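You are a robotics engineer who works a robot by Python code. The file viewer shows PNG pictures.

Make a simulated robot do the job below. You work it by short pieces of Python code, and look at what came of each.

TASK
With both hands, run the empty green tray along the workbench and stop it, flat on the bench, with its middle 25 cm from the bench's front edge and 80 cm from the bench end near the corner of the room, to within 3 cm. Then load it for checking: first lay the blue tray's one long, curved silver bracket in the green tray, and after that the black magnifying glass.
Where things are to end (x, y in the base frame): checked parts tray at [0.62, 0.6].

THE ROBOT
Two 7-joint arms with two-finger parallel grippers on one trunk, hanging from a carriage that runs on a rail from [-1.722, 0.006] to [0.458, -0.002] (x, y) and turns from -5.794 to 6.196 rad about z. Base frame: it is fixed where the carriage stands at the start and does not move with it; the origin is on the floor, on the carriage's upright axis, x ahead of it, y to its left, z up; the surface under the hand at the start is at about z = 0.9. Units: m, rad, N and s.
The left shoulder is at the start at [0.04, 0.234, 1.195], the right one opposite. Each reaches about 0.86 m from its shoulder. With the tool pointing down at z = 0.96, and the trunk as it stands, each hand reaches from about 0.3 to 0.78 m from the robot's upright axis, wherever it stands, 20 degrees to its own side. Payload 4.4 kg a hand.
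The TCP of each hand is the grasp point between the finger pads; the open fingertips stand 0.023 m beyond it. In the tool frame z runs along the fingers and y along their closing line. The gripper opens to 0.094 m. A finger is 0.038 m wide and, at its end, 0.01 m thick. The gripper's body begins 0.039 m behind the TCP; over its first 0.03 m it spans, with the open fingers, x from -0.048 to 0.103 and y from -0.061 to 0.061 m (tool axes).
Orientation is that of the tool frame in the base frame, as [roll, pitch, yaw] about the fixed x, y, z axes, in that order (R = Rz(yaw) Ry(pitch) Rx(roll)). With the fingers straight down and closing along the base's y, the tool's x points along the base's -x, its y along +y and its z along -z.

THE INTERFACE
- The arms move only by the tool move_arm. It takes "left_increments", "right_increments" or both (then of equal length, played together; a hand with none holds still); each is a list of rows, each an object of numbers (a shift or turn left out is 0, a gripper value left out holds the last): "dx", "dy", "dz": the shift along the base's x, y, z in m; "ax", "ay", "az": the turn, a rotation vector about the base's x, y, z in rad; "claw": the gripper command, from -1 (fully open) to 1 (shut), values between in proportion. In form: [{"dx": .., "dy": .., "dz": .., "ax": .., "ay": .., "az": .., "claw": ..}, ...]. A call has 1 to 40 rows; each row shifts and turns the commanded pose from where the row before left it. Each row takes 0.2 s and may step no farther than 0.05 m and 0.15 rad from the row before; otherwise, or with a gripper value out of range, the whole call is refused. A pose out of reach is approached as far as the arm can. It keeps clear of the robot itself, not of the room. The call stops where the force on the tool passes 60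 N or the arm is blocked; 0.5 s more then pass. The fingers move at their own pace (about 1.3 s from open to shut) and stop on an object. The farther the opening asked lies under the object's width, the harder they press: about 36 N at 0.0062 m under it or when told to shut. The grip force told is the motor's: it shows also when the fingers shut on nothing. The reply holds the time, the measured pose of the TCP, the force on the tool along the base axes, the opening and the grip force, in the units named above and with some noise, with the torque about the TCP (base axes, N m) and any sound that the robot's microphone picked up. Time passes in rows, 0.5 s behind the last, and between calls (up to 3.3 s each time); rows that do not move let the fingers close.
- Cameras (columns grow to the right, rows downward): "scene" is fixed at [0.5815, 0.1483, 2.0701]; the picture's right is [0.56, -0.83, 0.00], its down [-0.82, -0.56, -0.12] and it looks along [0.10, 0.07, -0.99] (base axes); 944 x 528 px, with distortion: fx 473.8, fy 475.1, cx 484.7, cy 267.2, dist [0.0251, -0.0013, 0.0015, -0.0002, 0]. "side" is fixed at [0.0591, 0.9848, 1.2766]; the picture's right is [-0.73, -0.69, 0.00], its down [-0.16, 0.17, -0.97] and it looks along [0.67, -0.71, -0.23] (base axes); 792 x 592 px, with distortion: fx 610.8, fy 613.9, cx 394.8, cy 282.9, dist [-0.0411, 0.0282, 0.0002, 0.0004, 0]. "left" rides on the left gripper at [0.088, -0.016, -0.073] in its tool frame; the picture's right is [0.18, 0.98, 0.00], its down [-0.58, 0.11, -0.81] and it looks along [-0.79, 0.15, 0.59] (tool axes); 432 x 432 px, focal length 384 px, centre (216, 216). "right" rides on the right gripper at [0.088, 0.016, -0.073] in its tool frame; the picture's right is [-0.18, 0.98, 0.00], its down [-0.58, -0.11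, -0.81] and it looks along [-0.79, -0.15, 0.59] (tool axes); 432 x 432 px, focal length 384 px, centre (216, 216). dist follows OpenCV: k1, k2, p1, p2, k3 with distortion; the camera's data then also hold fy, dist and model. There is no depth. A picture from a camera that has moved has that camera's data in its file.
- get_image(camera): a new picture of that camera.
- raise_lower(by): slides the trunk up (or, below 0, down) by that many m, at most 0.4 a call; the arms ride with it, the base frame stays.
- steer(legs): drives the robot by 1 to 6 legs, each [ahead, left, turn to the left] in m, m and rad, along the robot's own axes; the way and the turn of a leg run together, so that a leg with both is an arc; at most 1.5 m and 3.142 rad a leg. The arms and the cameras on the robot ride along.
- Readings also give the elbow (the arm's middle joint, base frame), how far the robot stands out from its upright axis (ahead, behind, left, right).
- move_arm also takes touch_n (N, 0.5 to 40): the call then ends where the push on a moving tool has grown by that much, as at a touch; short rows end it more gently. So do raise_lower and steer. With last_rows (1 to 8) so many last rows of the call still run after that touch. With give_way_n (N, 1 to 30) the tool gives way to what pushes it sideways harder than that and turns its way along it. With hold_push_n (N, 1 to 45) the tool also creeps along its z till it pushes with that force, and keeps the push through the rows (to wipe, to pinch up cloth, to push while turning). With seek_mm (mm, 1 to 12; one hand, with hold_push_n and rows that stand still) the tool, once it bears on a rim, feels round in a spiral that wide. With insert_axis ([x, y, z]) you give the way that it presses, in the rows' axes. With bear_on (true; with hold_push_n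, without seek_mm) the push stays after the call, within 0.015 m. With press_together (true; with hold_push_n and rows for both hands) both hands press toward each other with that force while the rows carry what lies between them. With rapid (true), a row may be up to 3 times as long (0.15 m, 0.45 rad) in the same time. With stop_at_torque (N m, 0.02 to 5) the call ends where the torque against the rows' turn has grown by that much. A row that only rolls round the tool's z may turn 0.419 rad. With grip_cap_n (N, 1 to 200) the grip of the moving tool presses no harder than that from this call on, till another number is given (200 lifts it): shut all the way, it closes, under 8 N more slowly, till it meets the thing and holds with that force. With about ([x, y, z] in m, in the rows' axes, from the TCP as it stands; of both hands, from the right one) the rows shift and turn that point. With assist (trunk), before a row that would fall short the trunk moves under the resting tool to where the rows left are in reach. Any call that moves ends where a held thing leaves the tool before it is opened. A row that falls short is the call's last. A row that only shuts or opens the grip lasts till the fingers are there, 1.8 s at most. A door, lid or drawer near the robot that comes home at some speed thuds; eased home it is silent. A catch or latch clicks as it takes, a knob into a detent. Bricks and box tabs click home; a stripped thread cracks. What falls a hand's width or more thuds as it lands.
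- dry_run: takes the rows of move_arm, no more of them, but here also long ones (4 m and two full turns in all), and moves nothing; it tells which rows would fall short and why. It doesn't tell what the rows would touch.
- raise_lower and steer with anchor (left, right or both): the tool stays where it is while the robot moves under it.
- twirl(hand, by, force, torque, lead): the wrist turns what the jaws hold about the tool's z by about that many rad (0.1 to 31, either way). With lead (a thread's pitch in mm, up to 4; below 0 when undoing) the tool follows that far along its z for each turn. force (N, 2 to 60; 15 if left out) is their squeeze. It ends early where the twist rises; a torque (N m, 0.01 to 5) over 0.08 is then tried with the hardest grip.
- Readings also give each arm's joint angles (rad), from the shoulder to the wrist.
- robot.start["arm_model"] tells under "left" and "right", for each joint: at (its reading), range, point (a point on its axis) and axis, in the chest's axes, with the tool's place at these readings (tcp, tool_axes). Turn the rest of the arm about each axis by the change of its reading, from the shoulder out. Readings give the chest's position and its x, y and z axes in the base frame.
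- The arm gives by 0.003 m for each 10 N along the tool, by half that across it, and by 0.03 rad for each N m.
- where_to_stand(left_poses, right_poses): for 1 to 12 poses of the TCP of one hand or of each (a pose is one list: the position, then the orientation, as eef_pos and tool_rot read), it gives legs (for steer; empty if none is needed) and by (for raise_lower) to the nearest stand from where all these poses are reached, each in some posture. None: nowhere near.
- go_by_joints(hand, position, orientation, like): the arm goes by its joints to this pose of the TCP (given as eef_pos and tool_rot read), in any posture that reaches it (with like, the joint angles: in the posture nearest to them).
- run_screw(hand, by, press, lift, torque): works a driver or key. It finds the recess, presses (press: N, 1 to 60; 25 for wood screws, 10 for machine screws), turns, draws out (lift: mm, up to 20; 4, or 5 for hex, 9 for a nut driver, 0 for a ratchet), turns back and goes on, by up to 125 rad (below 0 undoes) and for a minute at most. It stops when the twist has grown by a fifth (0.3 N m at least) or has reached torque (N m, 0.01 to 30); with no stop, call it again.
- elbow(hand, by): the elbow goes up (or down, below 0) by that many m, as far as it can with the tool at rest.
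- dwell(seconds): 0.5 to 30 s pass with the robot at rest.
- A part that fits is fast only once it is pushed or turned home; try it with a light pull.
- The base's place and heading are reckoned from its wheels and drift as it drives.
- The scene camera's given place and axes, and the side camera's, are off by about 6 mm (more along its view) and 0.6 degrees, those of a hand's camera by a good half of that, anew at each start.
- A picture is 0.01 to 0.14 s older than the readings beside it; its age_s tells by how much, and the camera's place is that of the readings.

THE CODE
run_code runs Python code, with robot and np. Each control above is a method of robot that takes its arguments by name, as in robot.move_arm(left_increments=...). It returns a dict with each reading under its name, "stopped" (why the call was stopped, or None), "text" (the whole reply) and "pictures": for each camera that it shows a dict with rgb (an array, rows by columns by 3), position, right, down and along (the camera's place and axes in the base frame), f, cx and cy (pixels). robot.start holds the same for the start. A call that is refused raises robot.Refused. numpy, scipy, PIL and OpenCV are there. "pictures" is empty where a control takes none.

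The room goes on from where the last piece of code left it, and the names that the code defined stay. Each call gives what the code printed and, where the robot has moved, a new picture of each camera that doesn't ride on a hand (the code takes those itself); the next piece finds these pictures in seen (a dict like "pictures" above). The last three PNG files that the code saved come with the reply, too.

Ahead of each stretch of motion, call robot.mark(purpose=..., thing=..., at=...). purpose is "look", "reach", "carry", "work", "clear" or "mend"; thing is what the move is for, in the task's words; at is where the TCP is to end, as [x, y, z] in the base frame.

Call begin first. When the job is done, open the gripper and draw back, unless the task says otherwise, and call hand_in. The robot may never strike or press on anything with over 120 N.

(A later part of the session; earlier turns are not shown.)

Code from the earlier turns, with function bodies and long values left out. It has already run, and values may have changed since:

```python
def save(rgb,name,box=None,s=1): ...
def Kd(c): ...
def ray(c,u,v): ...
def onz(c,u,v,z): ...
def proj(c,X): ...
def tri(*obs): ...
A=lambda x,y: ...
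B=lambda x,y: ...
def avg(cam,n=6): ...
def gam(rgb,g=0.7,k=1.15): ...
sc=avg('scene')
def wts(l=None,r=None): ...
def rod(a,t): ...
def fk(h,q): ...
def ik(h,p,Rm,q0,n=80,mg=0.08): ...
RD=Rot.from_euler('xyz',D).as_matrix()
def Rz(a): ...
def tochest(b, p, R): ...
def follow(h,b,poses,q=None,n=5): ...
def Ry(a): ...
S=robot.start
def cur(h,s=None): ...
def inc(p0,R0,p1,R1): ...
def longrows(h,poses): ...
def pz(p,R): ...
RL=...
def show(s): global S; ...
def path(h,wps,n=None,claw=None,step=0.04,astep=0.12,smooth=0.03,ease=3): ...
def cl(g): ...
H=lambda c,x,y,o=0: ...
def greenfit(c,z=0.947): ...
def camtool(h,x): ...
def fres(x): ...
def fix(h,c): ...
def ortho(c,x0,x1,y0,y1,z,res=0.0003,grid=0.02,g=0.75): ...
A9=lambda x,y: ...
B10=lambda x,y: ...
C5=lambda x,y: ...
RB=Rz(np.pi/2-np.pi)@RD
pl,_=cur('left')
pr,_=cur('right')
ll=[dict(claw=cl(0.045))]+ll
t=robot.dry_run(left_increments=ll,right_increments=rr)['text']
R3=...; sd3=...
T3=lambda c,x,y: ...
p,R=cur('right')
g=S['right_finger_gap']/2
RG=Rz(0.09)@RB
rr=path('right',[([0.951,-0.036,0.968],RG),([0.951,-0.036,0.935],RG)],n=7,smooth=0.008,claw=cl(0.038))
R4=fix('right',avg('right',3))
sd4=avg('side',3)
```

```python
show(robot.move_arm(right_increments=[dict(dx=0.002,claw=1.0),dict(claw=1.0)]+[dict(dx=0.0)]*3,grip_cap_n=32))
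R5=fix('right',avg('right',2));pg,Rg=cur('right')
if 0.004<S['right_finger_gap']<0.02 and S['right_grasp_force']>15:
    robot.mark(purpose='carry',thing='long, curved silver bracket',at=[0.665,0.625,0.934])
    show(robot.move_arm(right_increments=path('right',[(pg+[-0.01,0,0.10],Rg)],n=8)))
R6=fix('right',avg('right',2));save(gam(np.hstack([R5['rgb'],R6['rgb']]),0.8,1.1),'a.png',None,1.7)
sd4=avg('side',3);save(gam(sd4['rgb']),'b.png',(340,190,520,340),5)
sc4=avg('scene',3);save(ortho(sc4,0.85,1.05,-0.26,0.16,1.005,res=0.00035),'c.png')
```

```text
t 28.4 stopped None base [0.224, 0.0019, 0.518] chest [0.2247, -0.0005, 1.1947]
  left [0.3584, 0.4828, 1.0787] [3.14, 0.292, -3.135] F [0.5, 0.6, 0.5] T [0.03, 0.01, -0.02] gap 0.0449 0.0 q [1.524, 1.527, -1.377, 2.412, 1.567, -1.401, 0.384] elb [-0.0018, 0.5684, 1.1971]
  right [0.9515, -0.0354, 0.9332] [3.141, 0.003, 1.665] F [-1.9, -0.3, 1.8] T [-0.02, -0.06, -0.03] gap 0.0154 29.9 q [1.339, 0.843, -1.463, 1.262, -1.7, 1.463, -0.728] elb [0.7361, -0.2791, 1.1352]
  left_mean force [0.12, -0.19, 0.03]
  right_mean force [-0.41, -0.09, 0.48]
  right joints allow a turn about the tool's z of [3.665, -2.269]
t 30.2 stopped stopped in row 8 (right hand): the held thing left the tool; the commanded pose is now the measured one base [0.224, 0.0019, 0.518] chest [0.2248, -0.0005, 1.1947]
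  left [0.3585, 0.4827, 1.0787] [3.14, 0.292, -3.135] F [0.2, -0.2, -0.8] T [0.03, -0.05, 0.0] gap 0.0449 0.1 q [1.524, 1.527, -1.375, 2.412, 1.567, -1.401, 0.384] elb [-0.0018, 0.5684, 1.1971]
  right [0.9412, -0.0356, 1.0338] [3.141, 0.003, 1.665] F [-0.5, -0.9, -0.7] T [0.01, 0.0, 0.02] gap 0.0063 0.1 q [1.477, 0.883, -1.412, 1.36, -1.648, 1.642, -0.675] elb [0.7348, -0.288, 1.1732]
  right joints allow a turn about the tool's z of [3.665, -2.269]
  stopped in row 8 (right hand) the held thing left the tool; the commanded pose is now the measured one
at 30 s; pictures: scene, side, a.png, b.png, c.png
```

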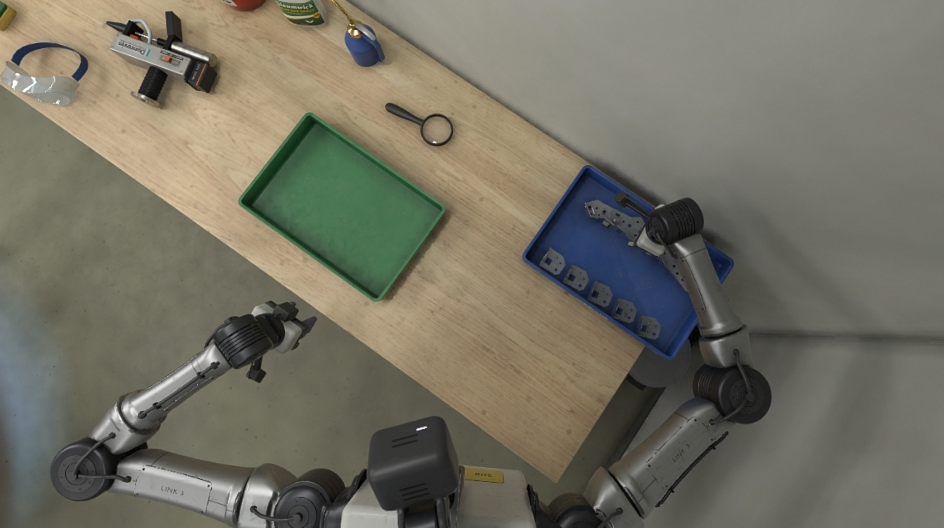

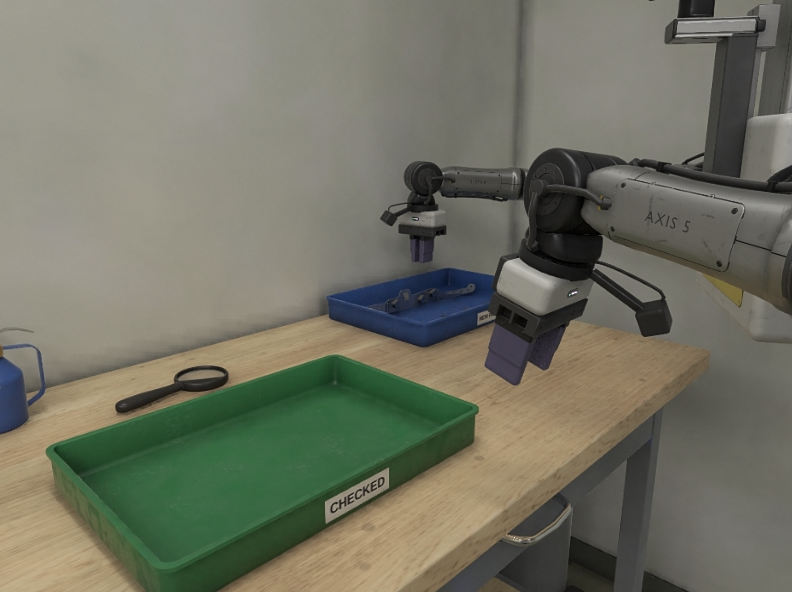

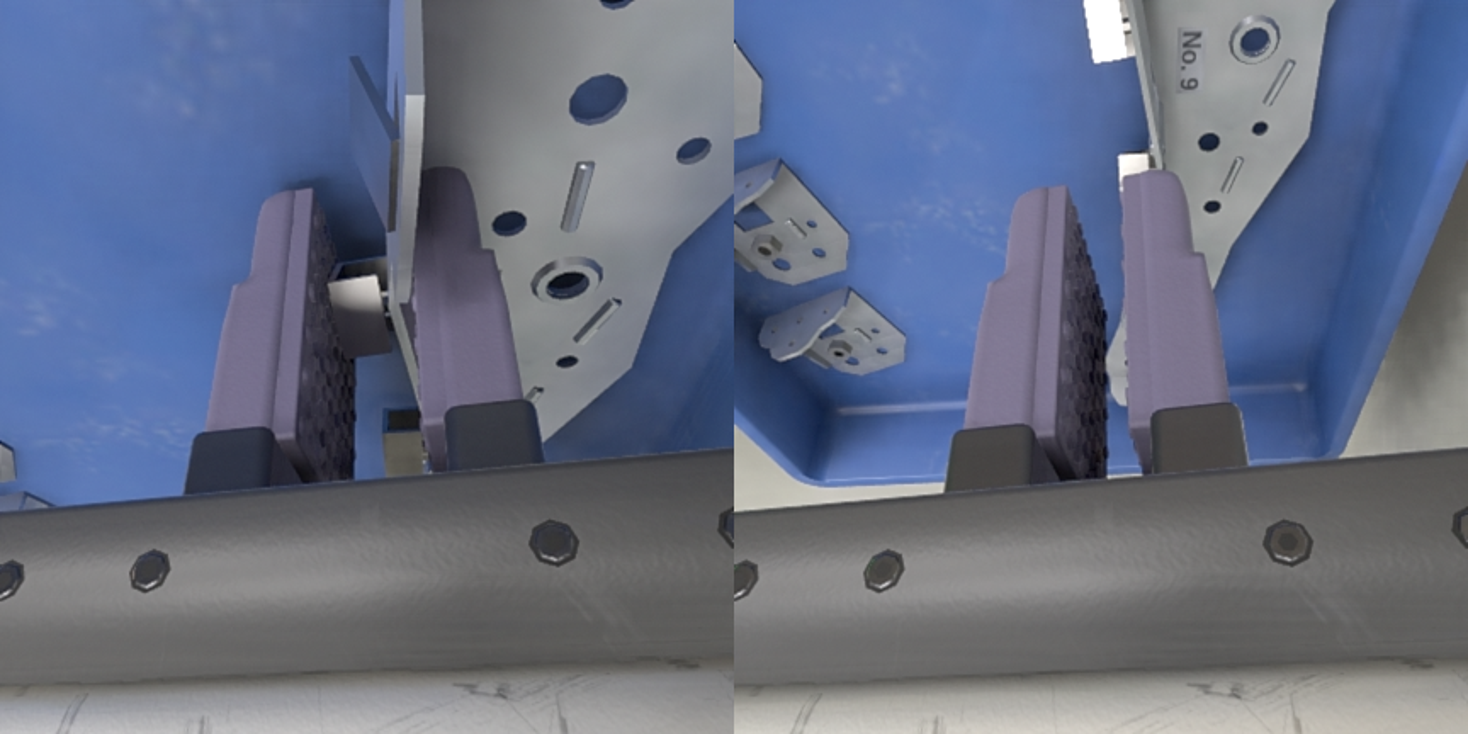

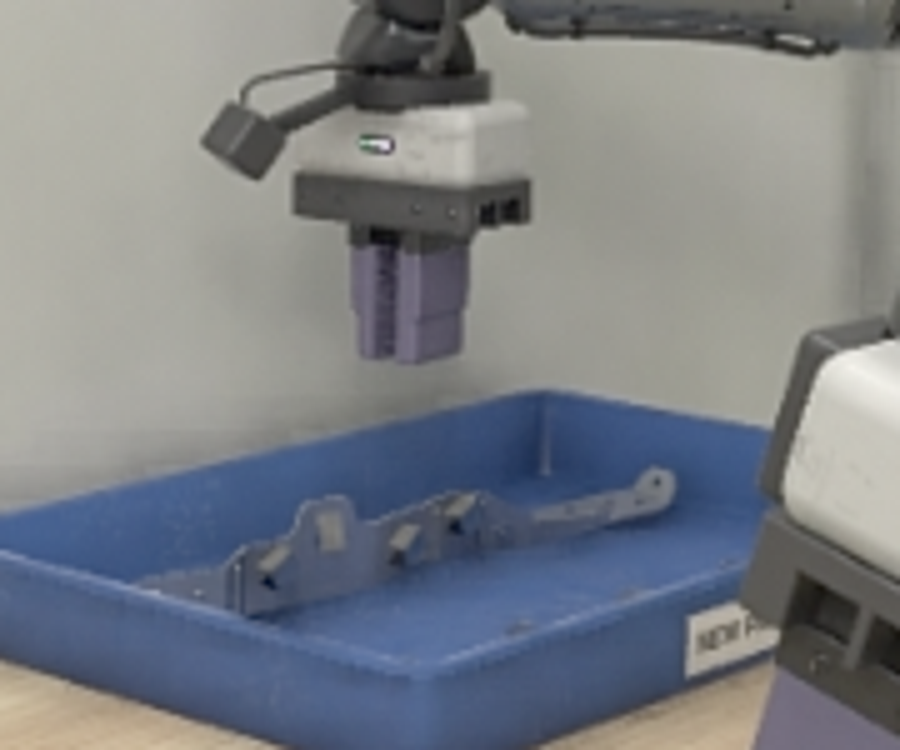

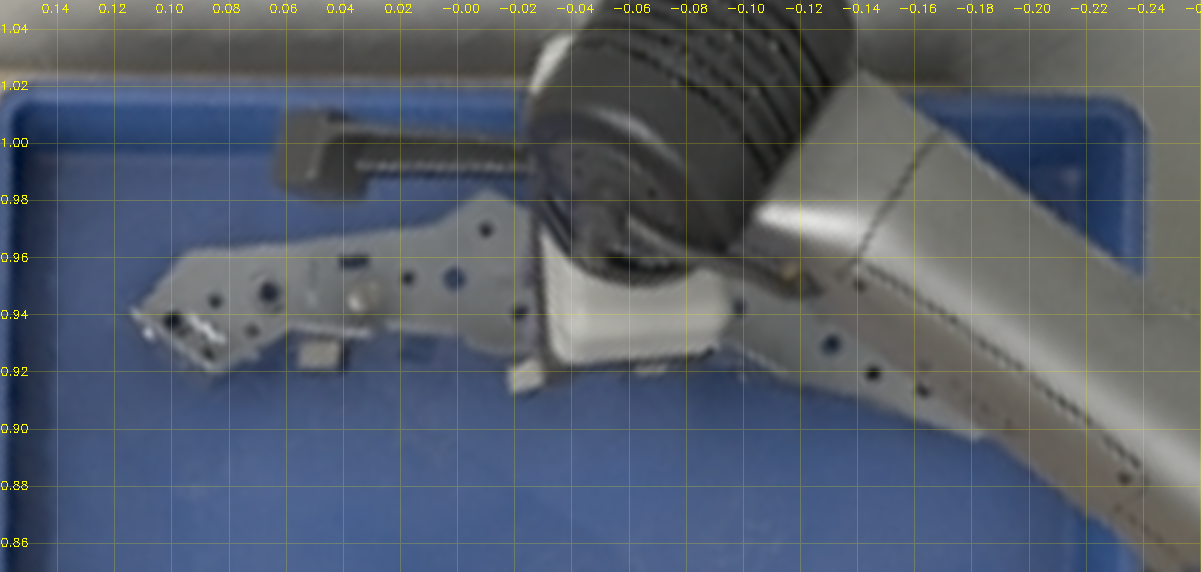

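```python
print(S['text'])
R7=fix('right',avg('right',4));save(gam(R7['rgb'],0.8,1.1),'a.png',None,2.5)
sc5=avg('scene',5)
save(np.vstack([ortho(sc,0.90,1.06,-0.26,0.17,0.905,res=0.00033),ortho(sc5,0.90,1.06,-0.26,0.17,0.905,res=0.00033)]),'b.png')
save(np.vstack([ortho(R3,0.92,1.03,-0.14,0.02,0.906,res=0.00018,grid=0.01,g=1),ortho(R7,0.92,1.03,-0.14,0.02,0.906,res=0.00018,grid=0.01,g=1)]),'c.png')
print('boss',tri(T3(R3,875,166),H(R4,706,322)))
print('pad',tri(H(R4,473,258),C5(780,254)),tri(H(R4,473,153),C5(820,252)),tri(H(R4,428,58),C5(818,199)))
print('tabtop',tri(H(R4,492,98),C5(835,274)))
```

```text
time: 30.2
left_eef_pos: [0.3585, 0.4827, 1.0787]
left_tool_rot: [3.14, 0.292, -3.135]
left_wrist_force: [0.2, -0.2, -0.8]
left_torque: [0.03, -0.05, 0.0]
left_finger_gap: 0.0449
left_grasp_force: 0.1
left_joint angles: [1.524, 1.527, -1.375, 2.412, 1.567, -1.401, 0.384]
left_elbow: [-0.0018, 0.5684, 1.1971]
right_eef_pos: [0.9412, -0.0356, 1.0338]
right_tool_rot: [3.141, 0.003, 1.665]
right_wrist_force: [-0.5, -0.9, -0.7]
right_torque: [0.01, 0.0, 0.02]
right_finger_gap: 0.0063
right_grasp_force: 0.1
right_joint angles: [1.477, 0.883, -1.412, 1.36, -1.648, 1.642, -0.675]
right_elbow: [0.7348, -0.288, 1.1732]
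right joints allow a turn about the tool's z of: [3.665, -2.269]
trunk travel left (down, up): [-0.332, 0.438]
robot x, y, heading: [0.224, 0.0019, 0.518]
stands out: [0.682, 0.094, 0.678, 0.576]
chest position: [0.2248, -0.0005, 1.1947]
chest axes: [[0.8687, 0.4953, 0.0], [-0.4953, 0.8687, 0.0], [0.0, 0.0, 1.0]]
stopped in row 8 (right hand): the held thing left the tool; the commanded pose is now the measured one
boss (array([ 0.9938, -0.0523,  0.9045]), [0.0004, 0.0004])
pad (array([0.9522, 0.0044, 0.9431]), [0.0025, 0.0025]) (array([0.953 , 0.0161, 0.943 ]), [0.0024, 0.0024]) (array([0.949, 0.017, 0.927]), [0.0028, 0.0028])
tabtop (array([0.9554, 0.0215, 0.948 ]), [0.0001, 0.0001])
at 30 s; pictures: a.png, b.png, c.png
```

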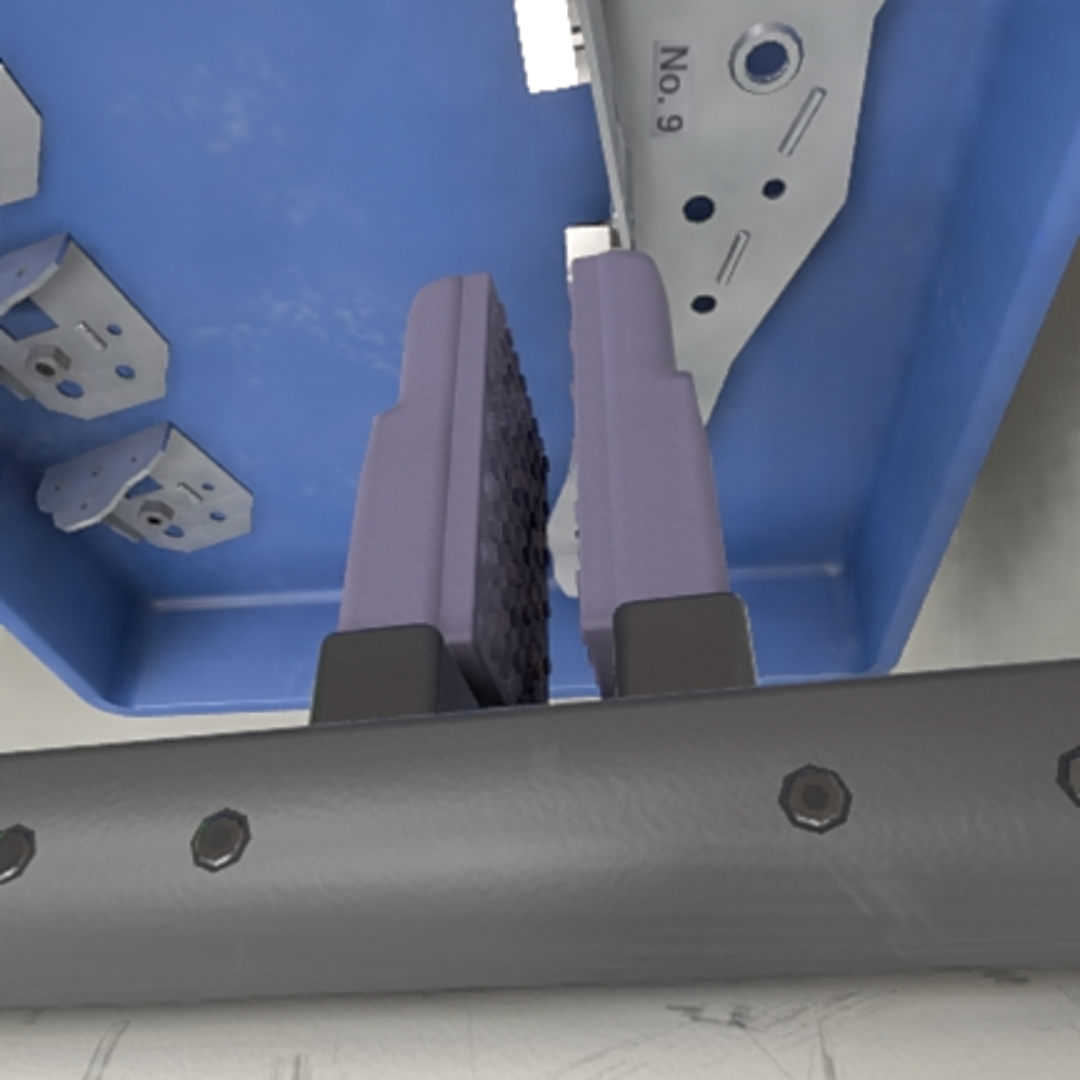

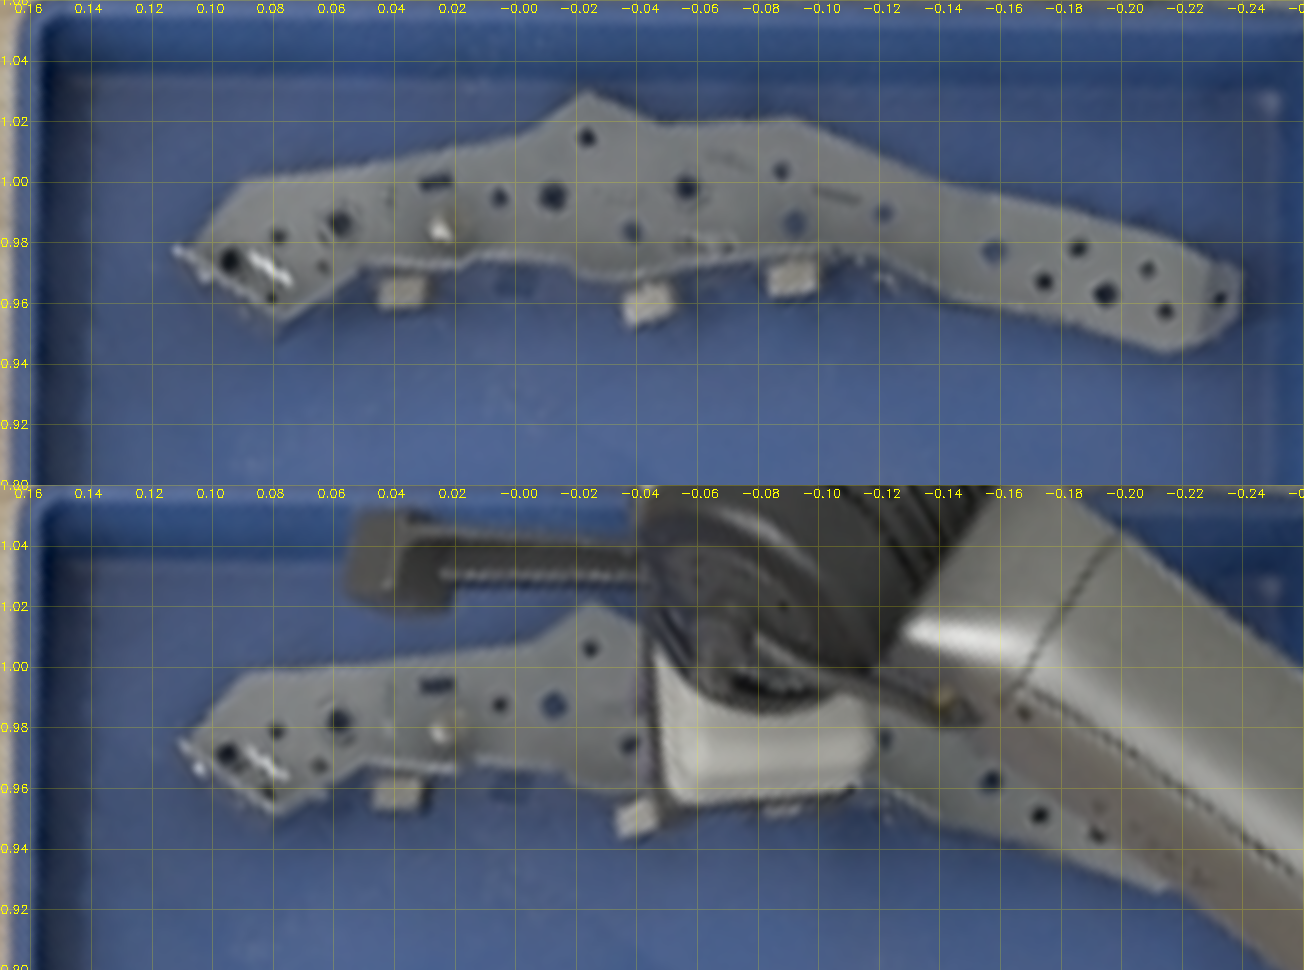

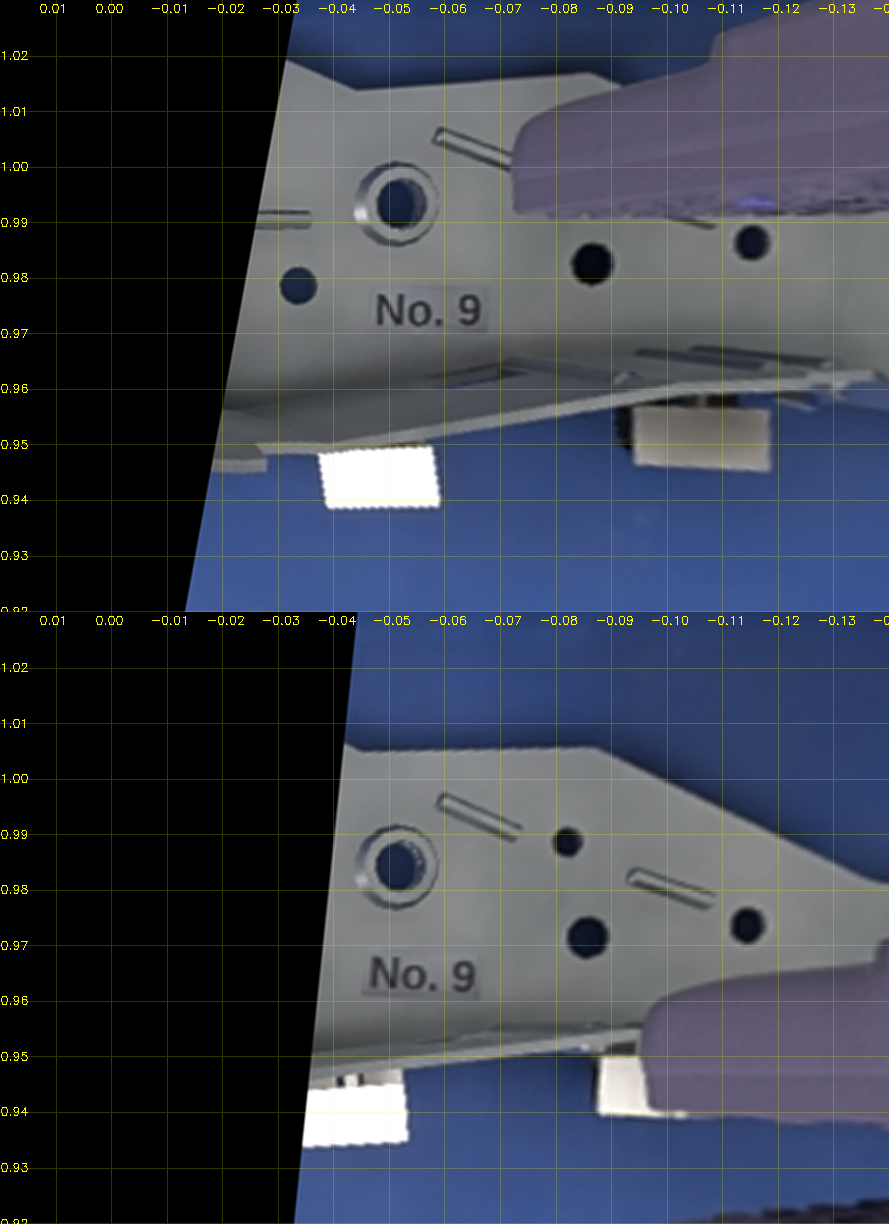

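```python
RG=Rz(-0.07)@RB
robot.mark(purpose='mend',thing='long, curved silver bracket',at=[0.948,0.002,0.933])
show(robot.move_arm(right_increments=path('right',[([0.948,0.002,0.982],RG)],n=6,claw=cl(0.026)),grip_cap_n=200))
R8=fix('right',avg('right',3));save(gam(R8['rgb'],0.8,1.1),'a.png',None,2.5)
save(np.vstack([ortho(R8,0.92,1.0,-0.1,0.06,0.905,res=0.00015,grid=0.01,g=.8),ortho(R8,0.92,1.0,-0.1,0.06,0.947,res=0.00015,grid=0.01,g=.8)]),'c.png')
```

```text
t 31.9 stopped None base [0.224, 0.0019, 0.518] chest [0.2248, -0.0003, 1.1947]
  left [0.3585, 0.4829, 1.0788] [3.138, 0.292, -3.135] F [-0.4, 0.2, 1.3] T [-0.03, 0.03, 0.01] gap 0.0449 0.1 q [1.524, 1.527, -1.375, 2.412, 1.567, -1.401, 0.384] elb [-0.0018, 0.5684, 1.1971]
  right [0.9484, 0.0014, 0.9834] [-3.14, -0.001, 1.499] F [0.1, -0.3, 0.4] T [0.02, -0.01, 0.0] gap 0.0254 0.0 q [1.405, 0.778, -1.428, 1.253, -1.689, 1.56, -0.515] elb [0.7435, -0.2524, 1.151]
  right joints allow a turn about the tool's z of [3.491, -2.443]
at 32 s; pictures: scene, side, a.png, c.png
```

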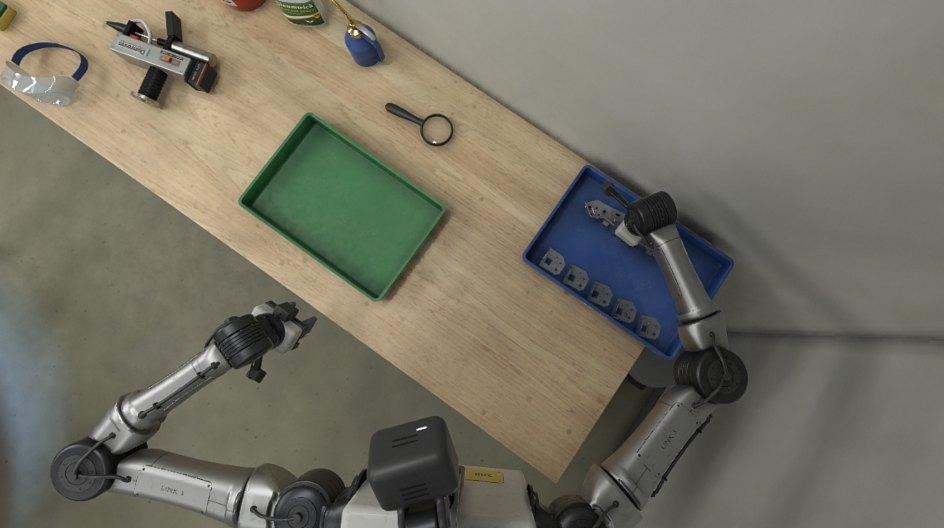

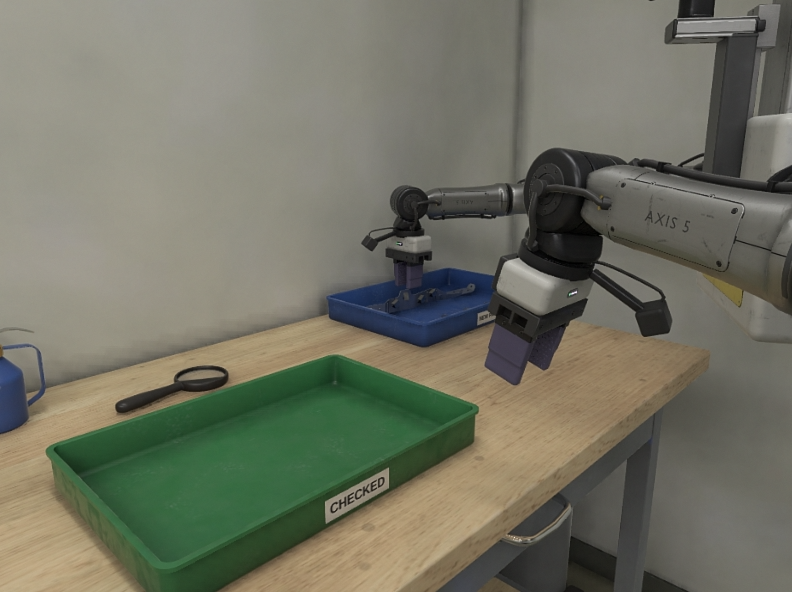

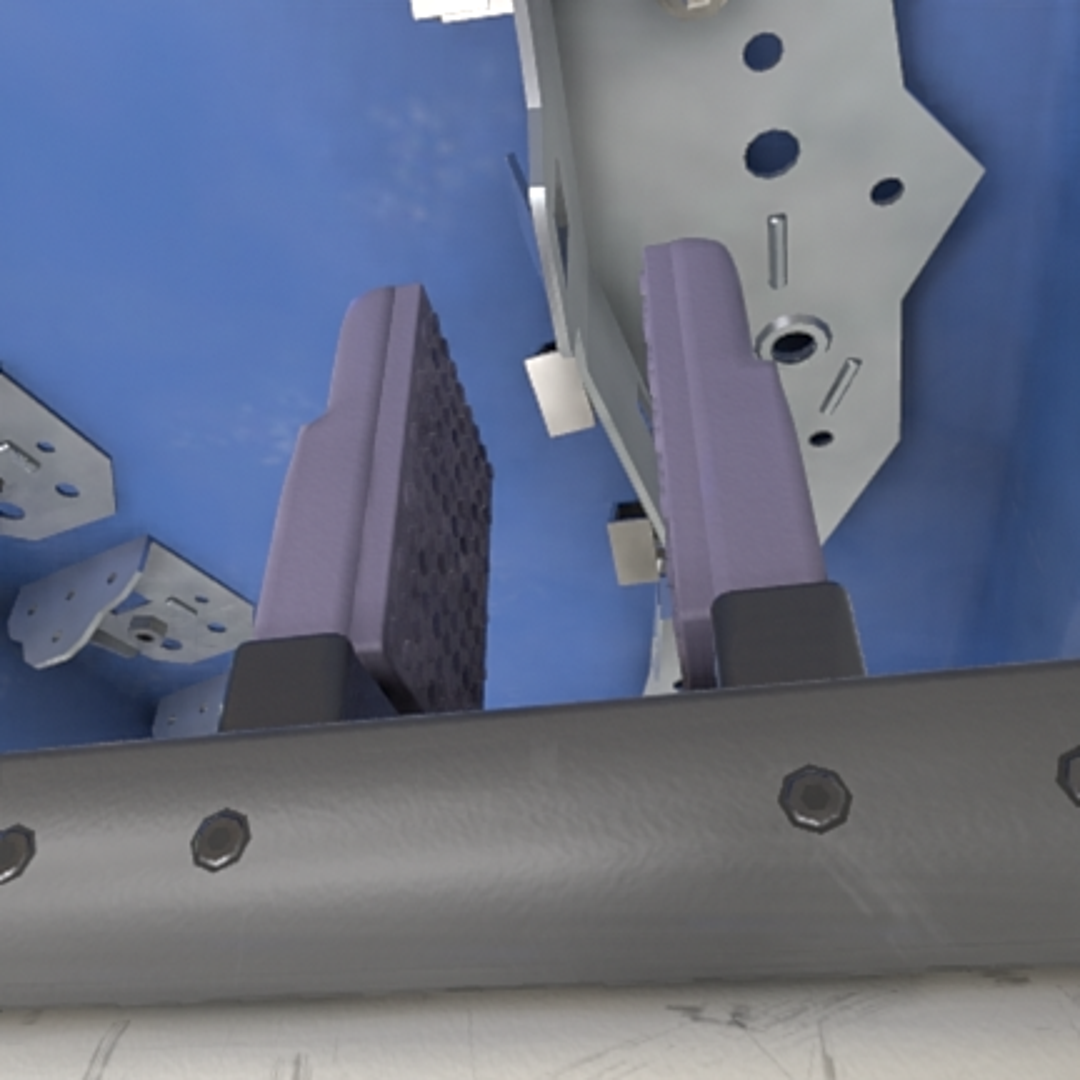

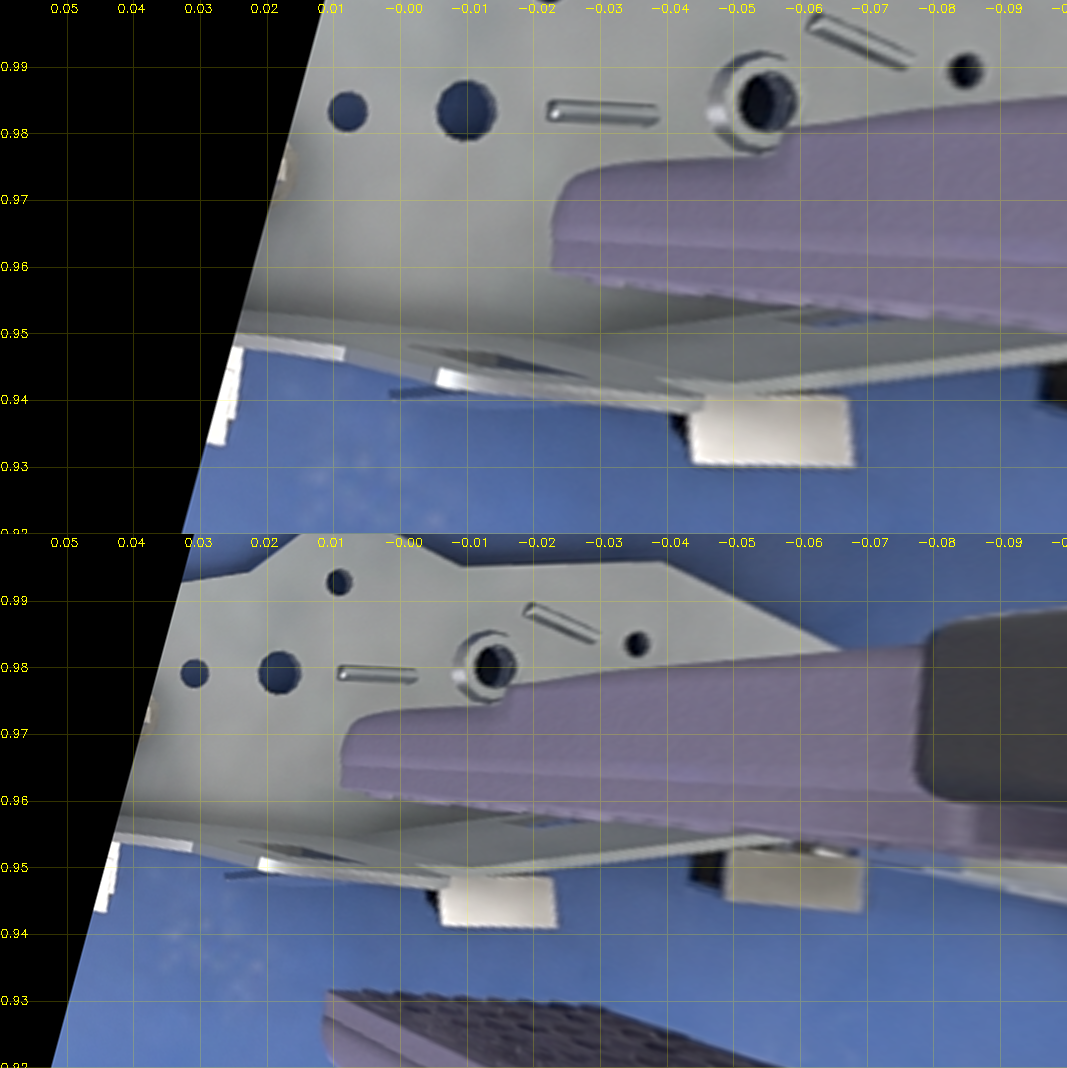

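```python
RG=Rz(-0.095)@RB
rr=path('right',[([0.9478,0.001,0.932],RG)],n=6,claw=cl(0.021))
show(robot.move_arm(right_increments=rr))
if abs(S['right_wrist_force'][2])<4:
    show(robot.move_arm(right_increments=[dict(claw=1.0)]+[dict(dx=0.0)]*4))
R9=fix('right',avg('right',2));save(gam(R9['rgb'],0.8,1.1),'a.png',None,2)
```

```text
t 33.3 stopped None base [0.2239, 0.0019, 0.518] chest [0.2248, -0.0004, 1.1948]
  left [0.3585, 0.4828, 1.0788] [3.138, 0.292, -3.135] F [-0.7, -0.2, -0.4] T [0.0, 0.01, -0.02] gap 0.0449 0.0 q [1.524, 1.527, -1.377, 2.412, 1.567, -1.401, 0.384] elb [-0.0018, 0.5684, 1.1971]
  right [0.9479, 0.0015, 0.9323] [-3.14, -0.003, 1.477] F [-2.4, 0.0, 3.7] T [0.05, -0.04, 0.0] gap 0.02 0.0 q [1.332, 0.764, -1.442, 1.223, -1.717, 1.477, -0.503] elb [0.7371, -0.251, 1.1289]
  right joints allow a turn about the tool's z of [3.491, -2.443]
t 35.2 stopped None base [0.224, 0.0019, 0.518] chest [0.2252, -0.0004, 1.1947]
  left [0.3589, 0.4828, 1.0788] [3.138, 0.292, -3.135] F [0.2, 1.3, -1.0] T [-0.01, -0.02, 0.01] gap 0.0449 0.1 q [1.524, 1.527, -1.375, 2.412, 1.567, -1.401, 0.384] elb [-0.0018, 0.5684, 1.1971]
  right [0.948, 0.0014, 0.9331] [3.139, -0.005, 1.477] F [1.1, 0.5, 3.3] T [0.02, -0.12, -0.03] gap 0.003 36.3 q [1.332, 0.766, -1.442, 1.227, -1.721, 1.471, -0.503] elb [0.7406, -0.2488, 1.1286]
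  left_mean force [-0.15, -0.05, 0.02]
  right_mean force [0.43, 0.41, 2.96]
  right joints allow a turn about the tool's z of [3.491, -2.443]
at 35 s; pictures: scene, side, a.png
```

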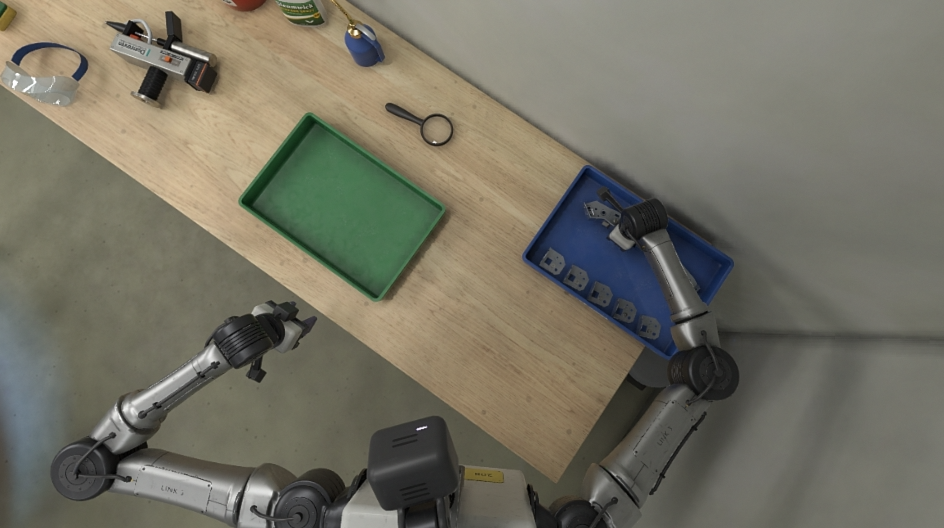

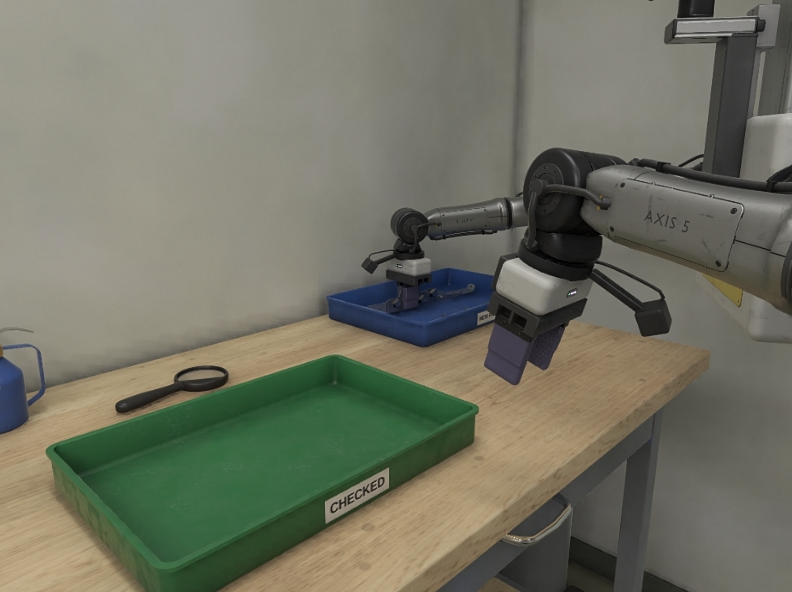

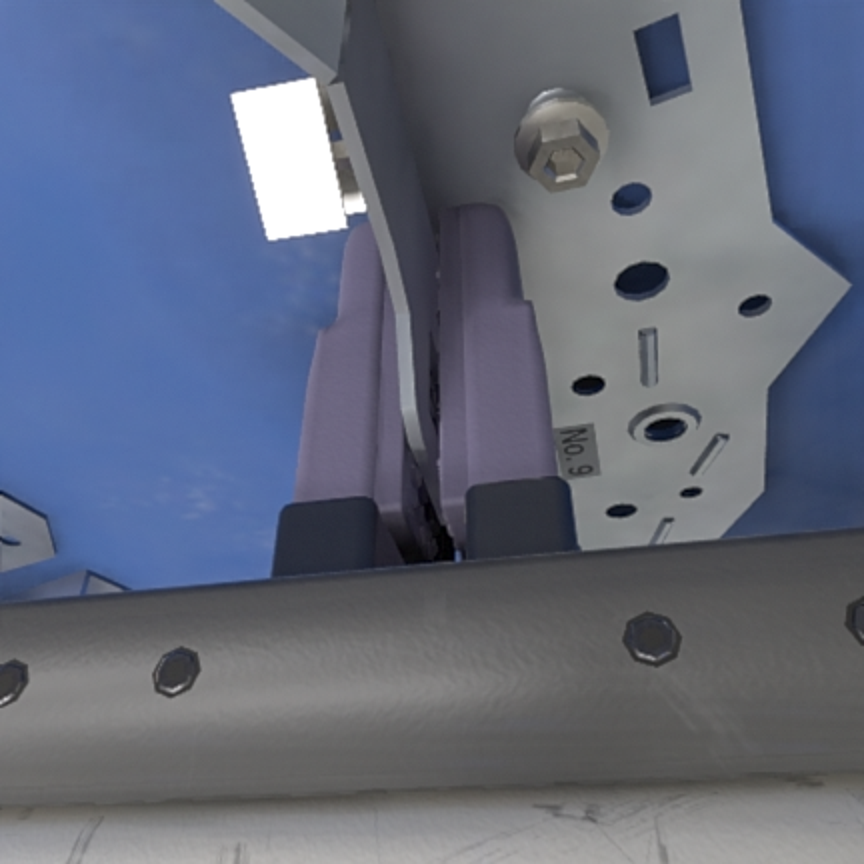

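```python
pg,Rg=cur('right')
show(robot.move_arm(right_increments=[dict(dz=d) for d in (0.003,0.007,0.009,0.006)]+[dict(dx=0.0)]*4))
R10=fix('right',avg('right',2));save(gam(np.hstack([R9['rgb'],R10['rgb']]),0.8,1.1),'a.png',None,1.7)
sd4=avg('side',3);save(gam(sd4['rgb']),'b.png',(340,210,520,340),5)
```

```text
t 37.0 stopped None base [0.224, 0.0019, 0.518] chest [0.2245, -0.0005, 1.1947]
  left [0.3581, 0.4827, 1.0788] [3.14, 0.292, -3.135] F [0.5, 0.2, -0.3] T [0.02, 0.0, 0.05] gap 0.0449 0.1 q [1.524, 1.527, -1.375, 2.412, 1.567, -1.401, 0.384] elb [-0.0018, 0.5684, 1.1971]
  right [0.9458, 0.0019, 0.9554] [3.139, 0.002, 1.478] F [-0.3, 0.1, -2.4] T [0.13, 0.0, 0.0] gap 0.003 35.9 q [1.363, 0.773, -1.433, 1.246, -1.71, 1.517, -0.492] elb [0.7394, -0.2496, 1.1396]
  left_mean force [0.07, 0.14, -0.09]
  right_mean force [0.0, -0.1, -2.77]
  right joints allow a turn about the tool's z of [3.491, -2.443]
at 37 s; pictures: scene, side, a.png, b.png
```

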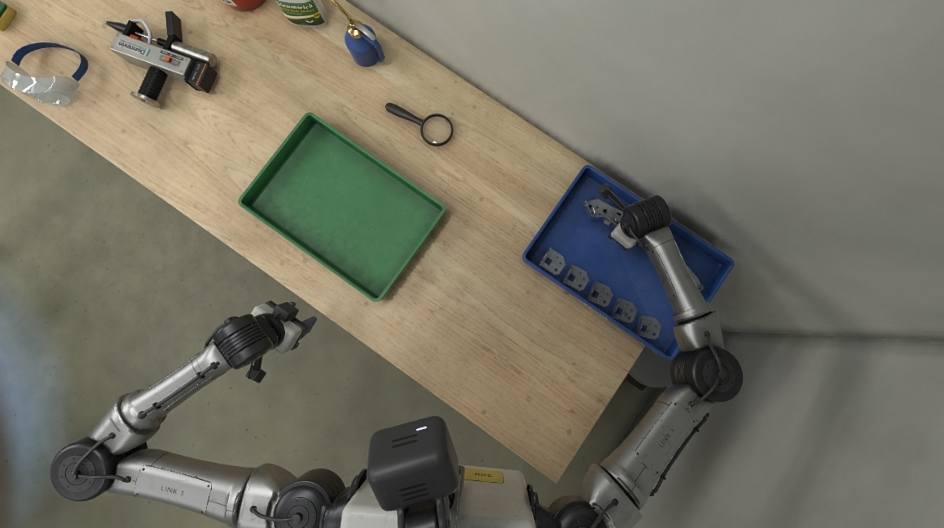

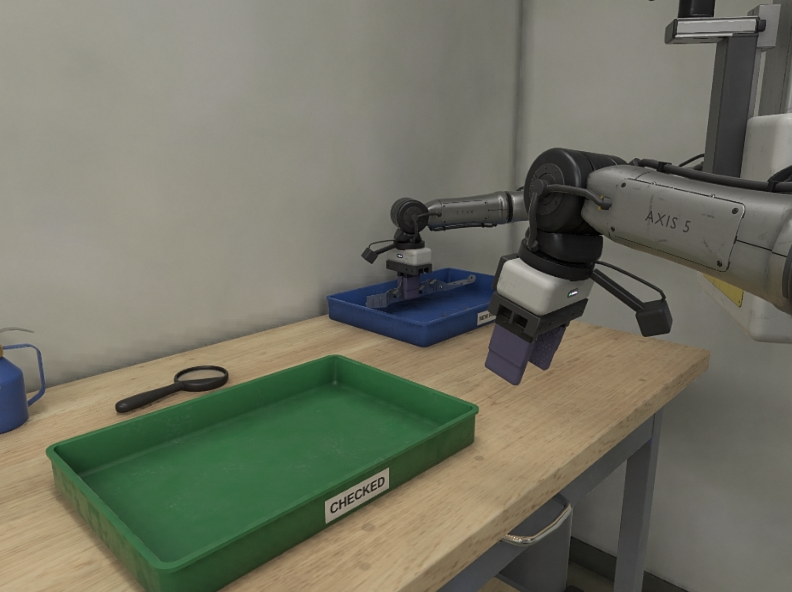

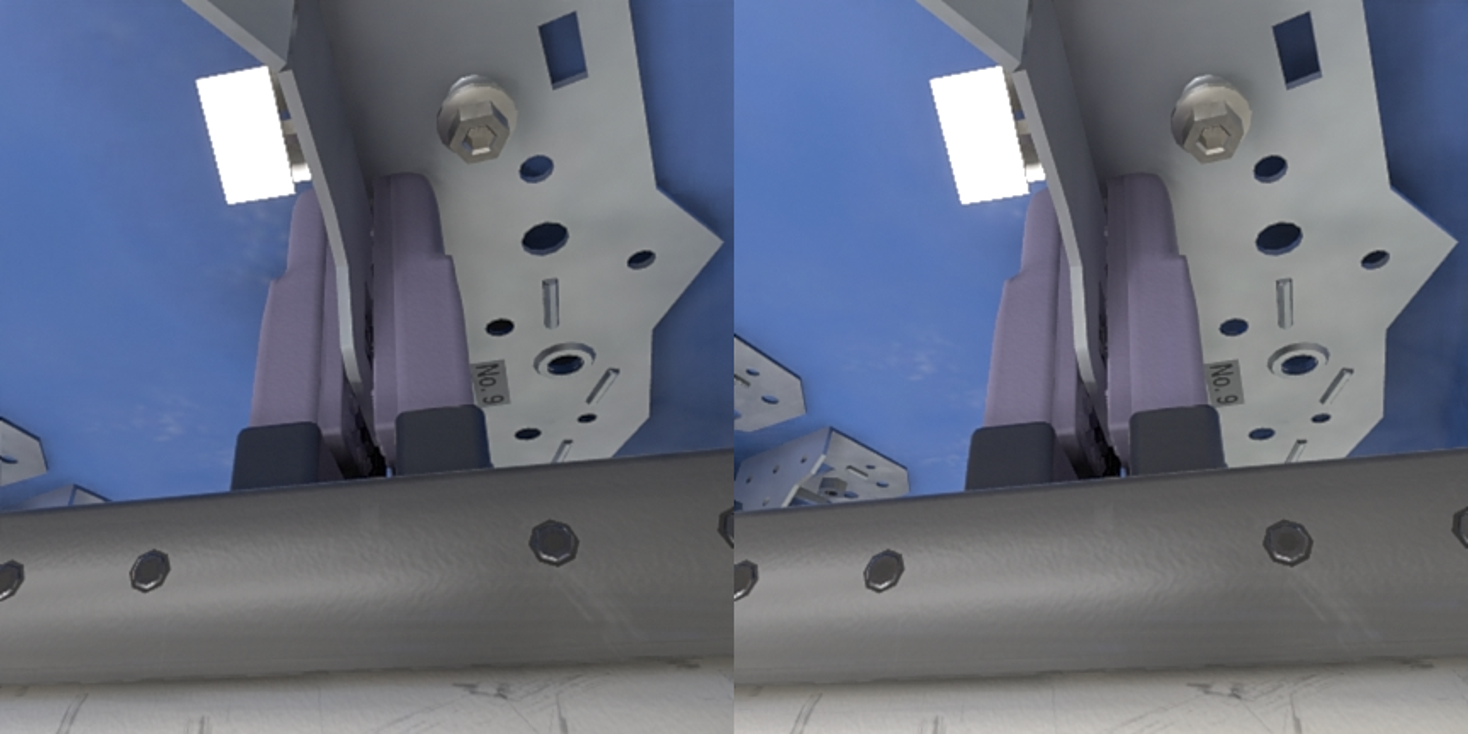

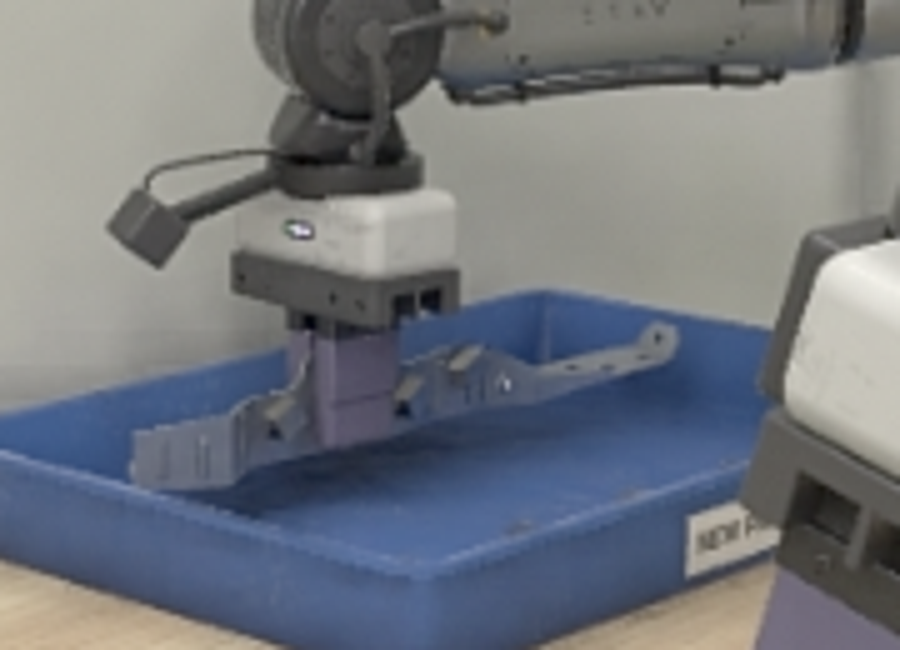

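```python
robot.mark(purpose='carry',thing='long, curved silver bracket',at=[0.645,0.658,0.932])
p,R=cur('right')
show(robot.move_arm(right_increments=path('right',[([0.945,0.002,1.025],R)],n=6)))
if S['stopped'] is None:
    show(robot.steer(legs=[[0,0,1.02]]))
R11=fix('right',avg('right',2));save(gam(np.hstack([R10['rgb'],R11['rgb']]),0.8,1.1),'a.png',None,1.7)
```

```text
t 38.6 stopped None base [0.224, 0.0019, 0.518] chest [0.2246, -0.0004, 1.1947]
  left [0.3582, 0.4828, 1.0788] [3.14, 0.292, -3.135] F [-1.2, 0.2, 0.4] T [0.01, -0.01, 0.02] gap 0.0449 0.1 q [1.524, 1.527, -1.375, 2.412, 1.567, -1.401, 0.384] elb [-0.0018, 0.5684, 1.1971]
  right [0.947, 0.0006, 1.025] [3.139, 0.002, 1.478] F [0.2, -0.1, -2.5] T [0.11, 0.03, -0.02] gap 0.003 35.2 q [1.463, 0.789, -1.401, 1.278, -1.672, 1.637, -0.478] elb [0.7442, -0.2548, 1.1704]
  right joints allow a turn about the tool's z of [3.491, -2.443]
t 41.4 stopped None base [0.2267, 0.0008, 1.544] chest [0.2243, -0.0007, 1.1947]
  left [-0.1191, 0.3643, 1.0803] [3.138, 0.29, -2.106] F [1.4, 0.6, 0.2] T [0.0, 0.0, 0.0] gap 0.0449 0.1 q [1.524, 1.527, -1.375, 2.412, 1.567, -1.4, 0.384] elb [-0.3786, 0.1048, 1.202]
  right [0.5968, 0.6182, 1.026] [3.141, 0.001, 2.505] F [-0.5, 1.2, -2.5] T [0.04, 0.09, -0.02] gap 0.003 35.5 q [1.463, 0.787, -1.401, 1.274, -1.674, 1.637, -0.48] elb [0.7114, 0.3132, 1.1682]
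at 41 s; pictures: scene, side, a.png
```

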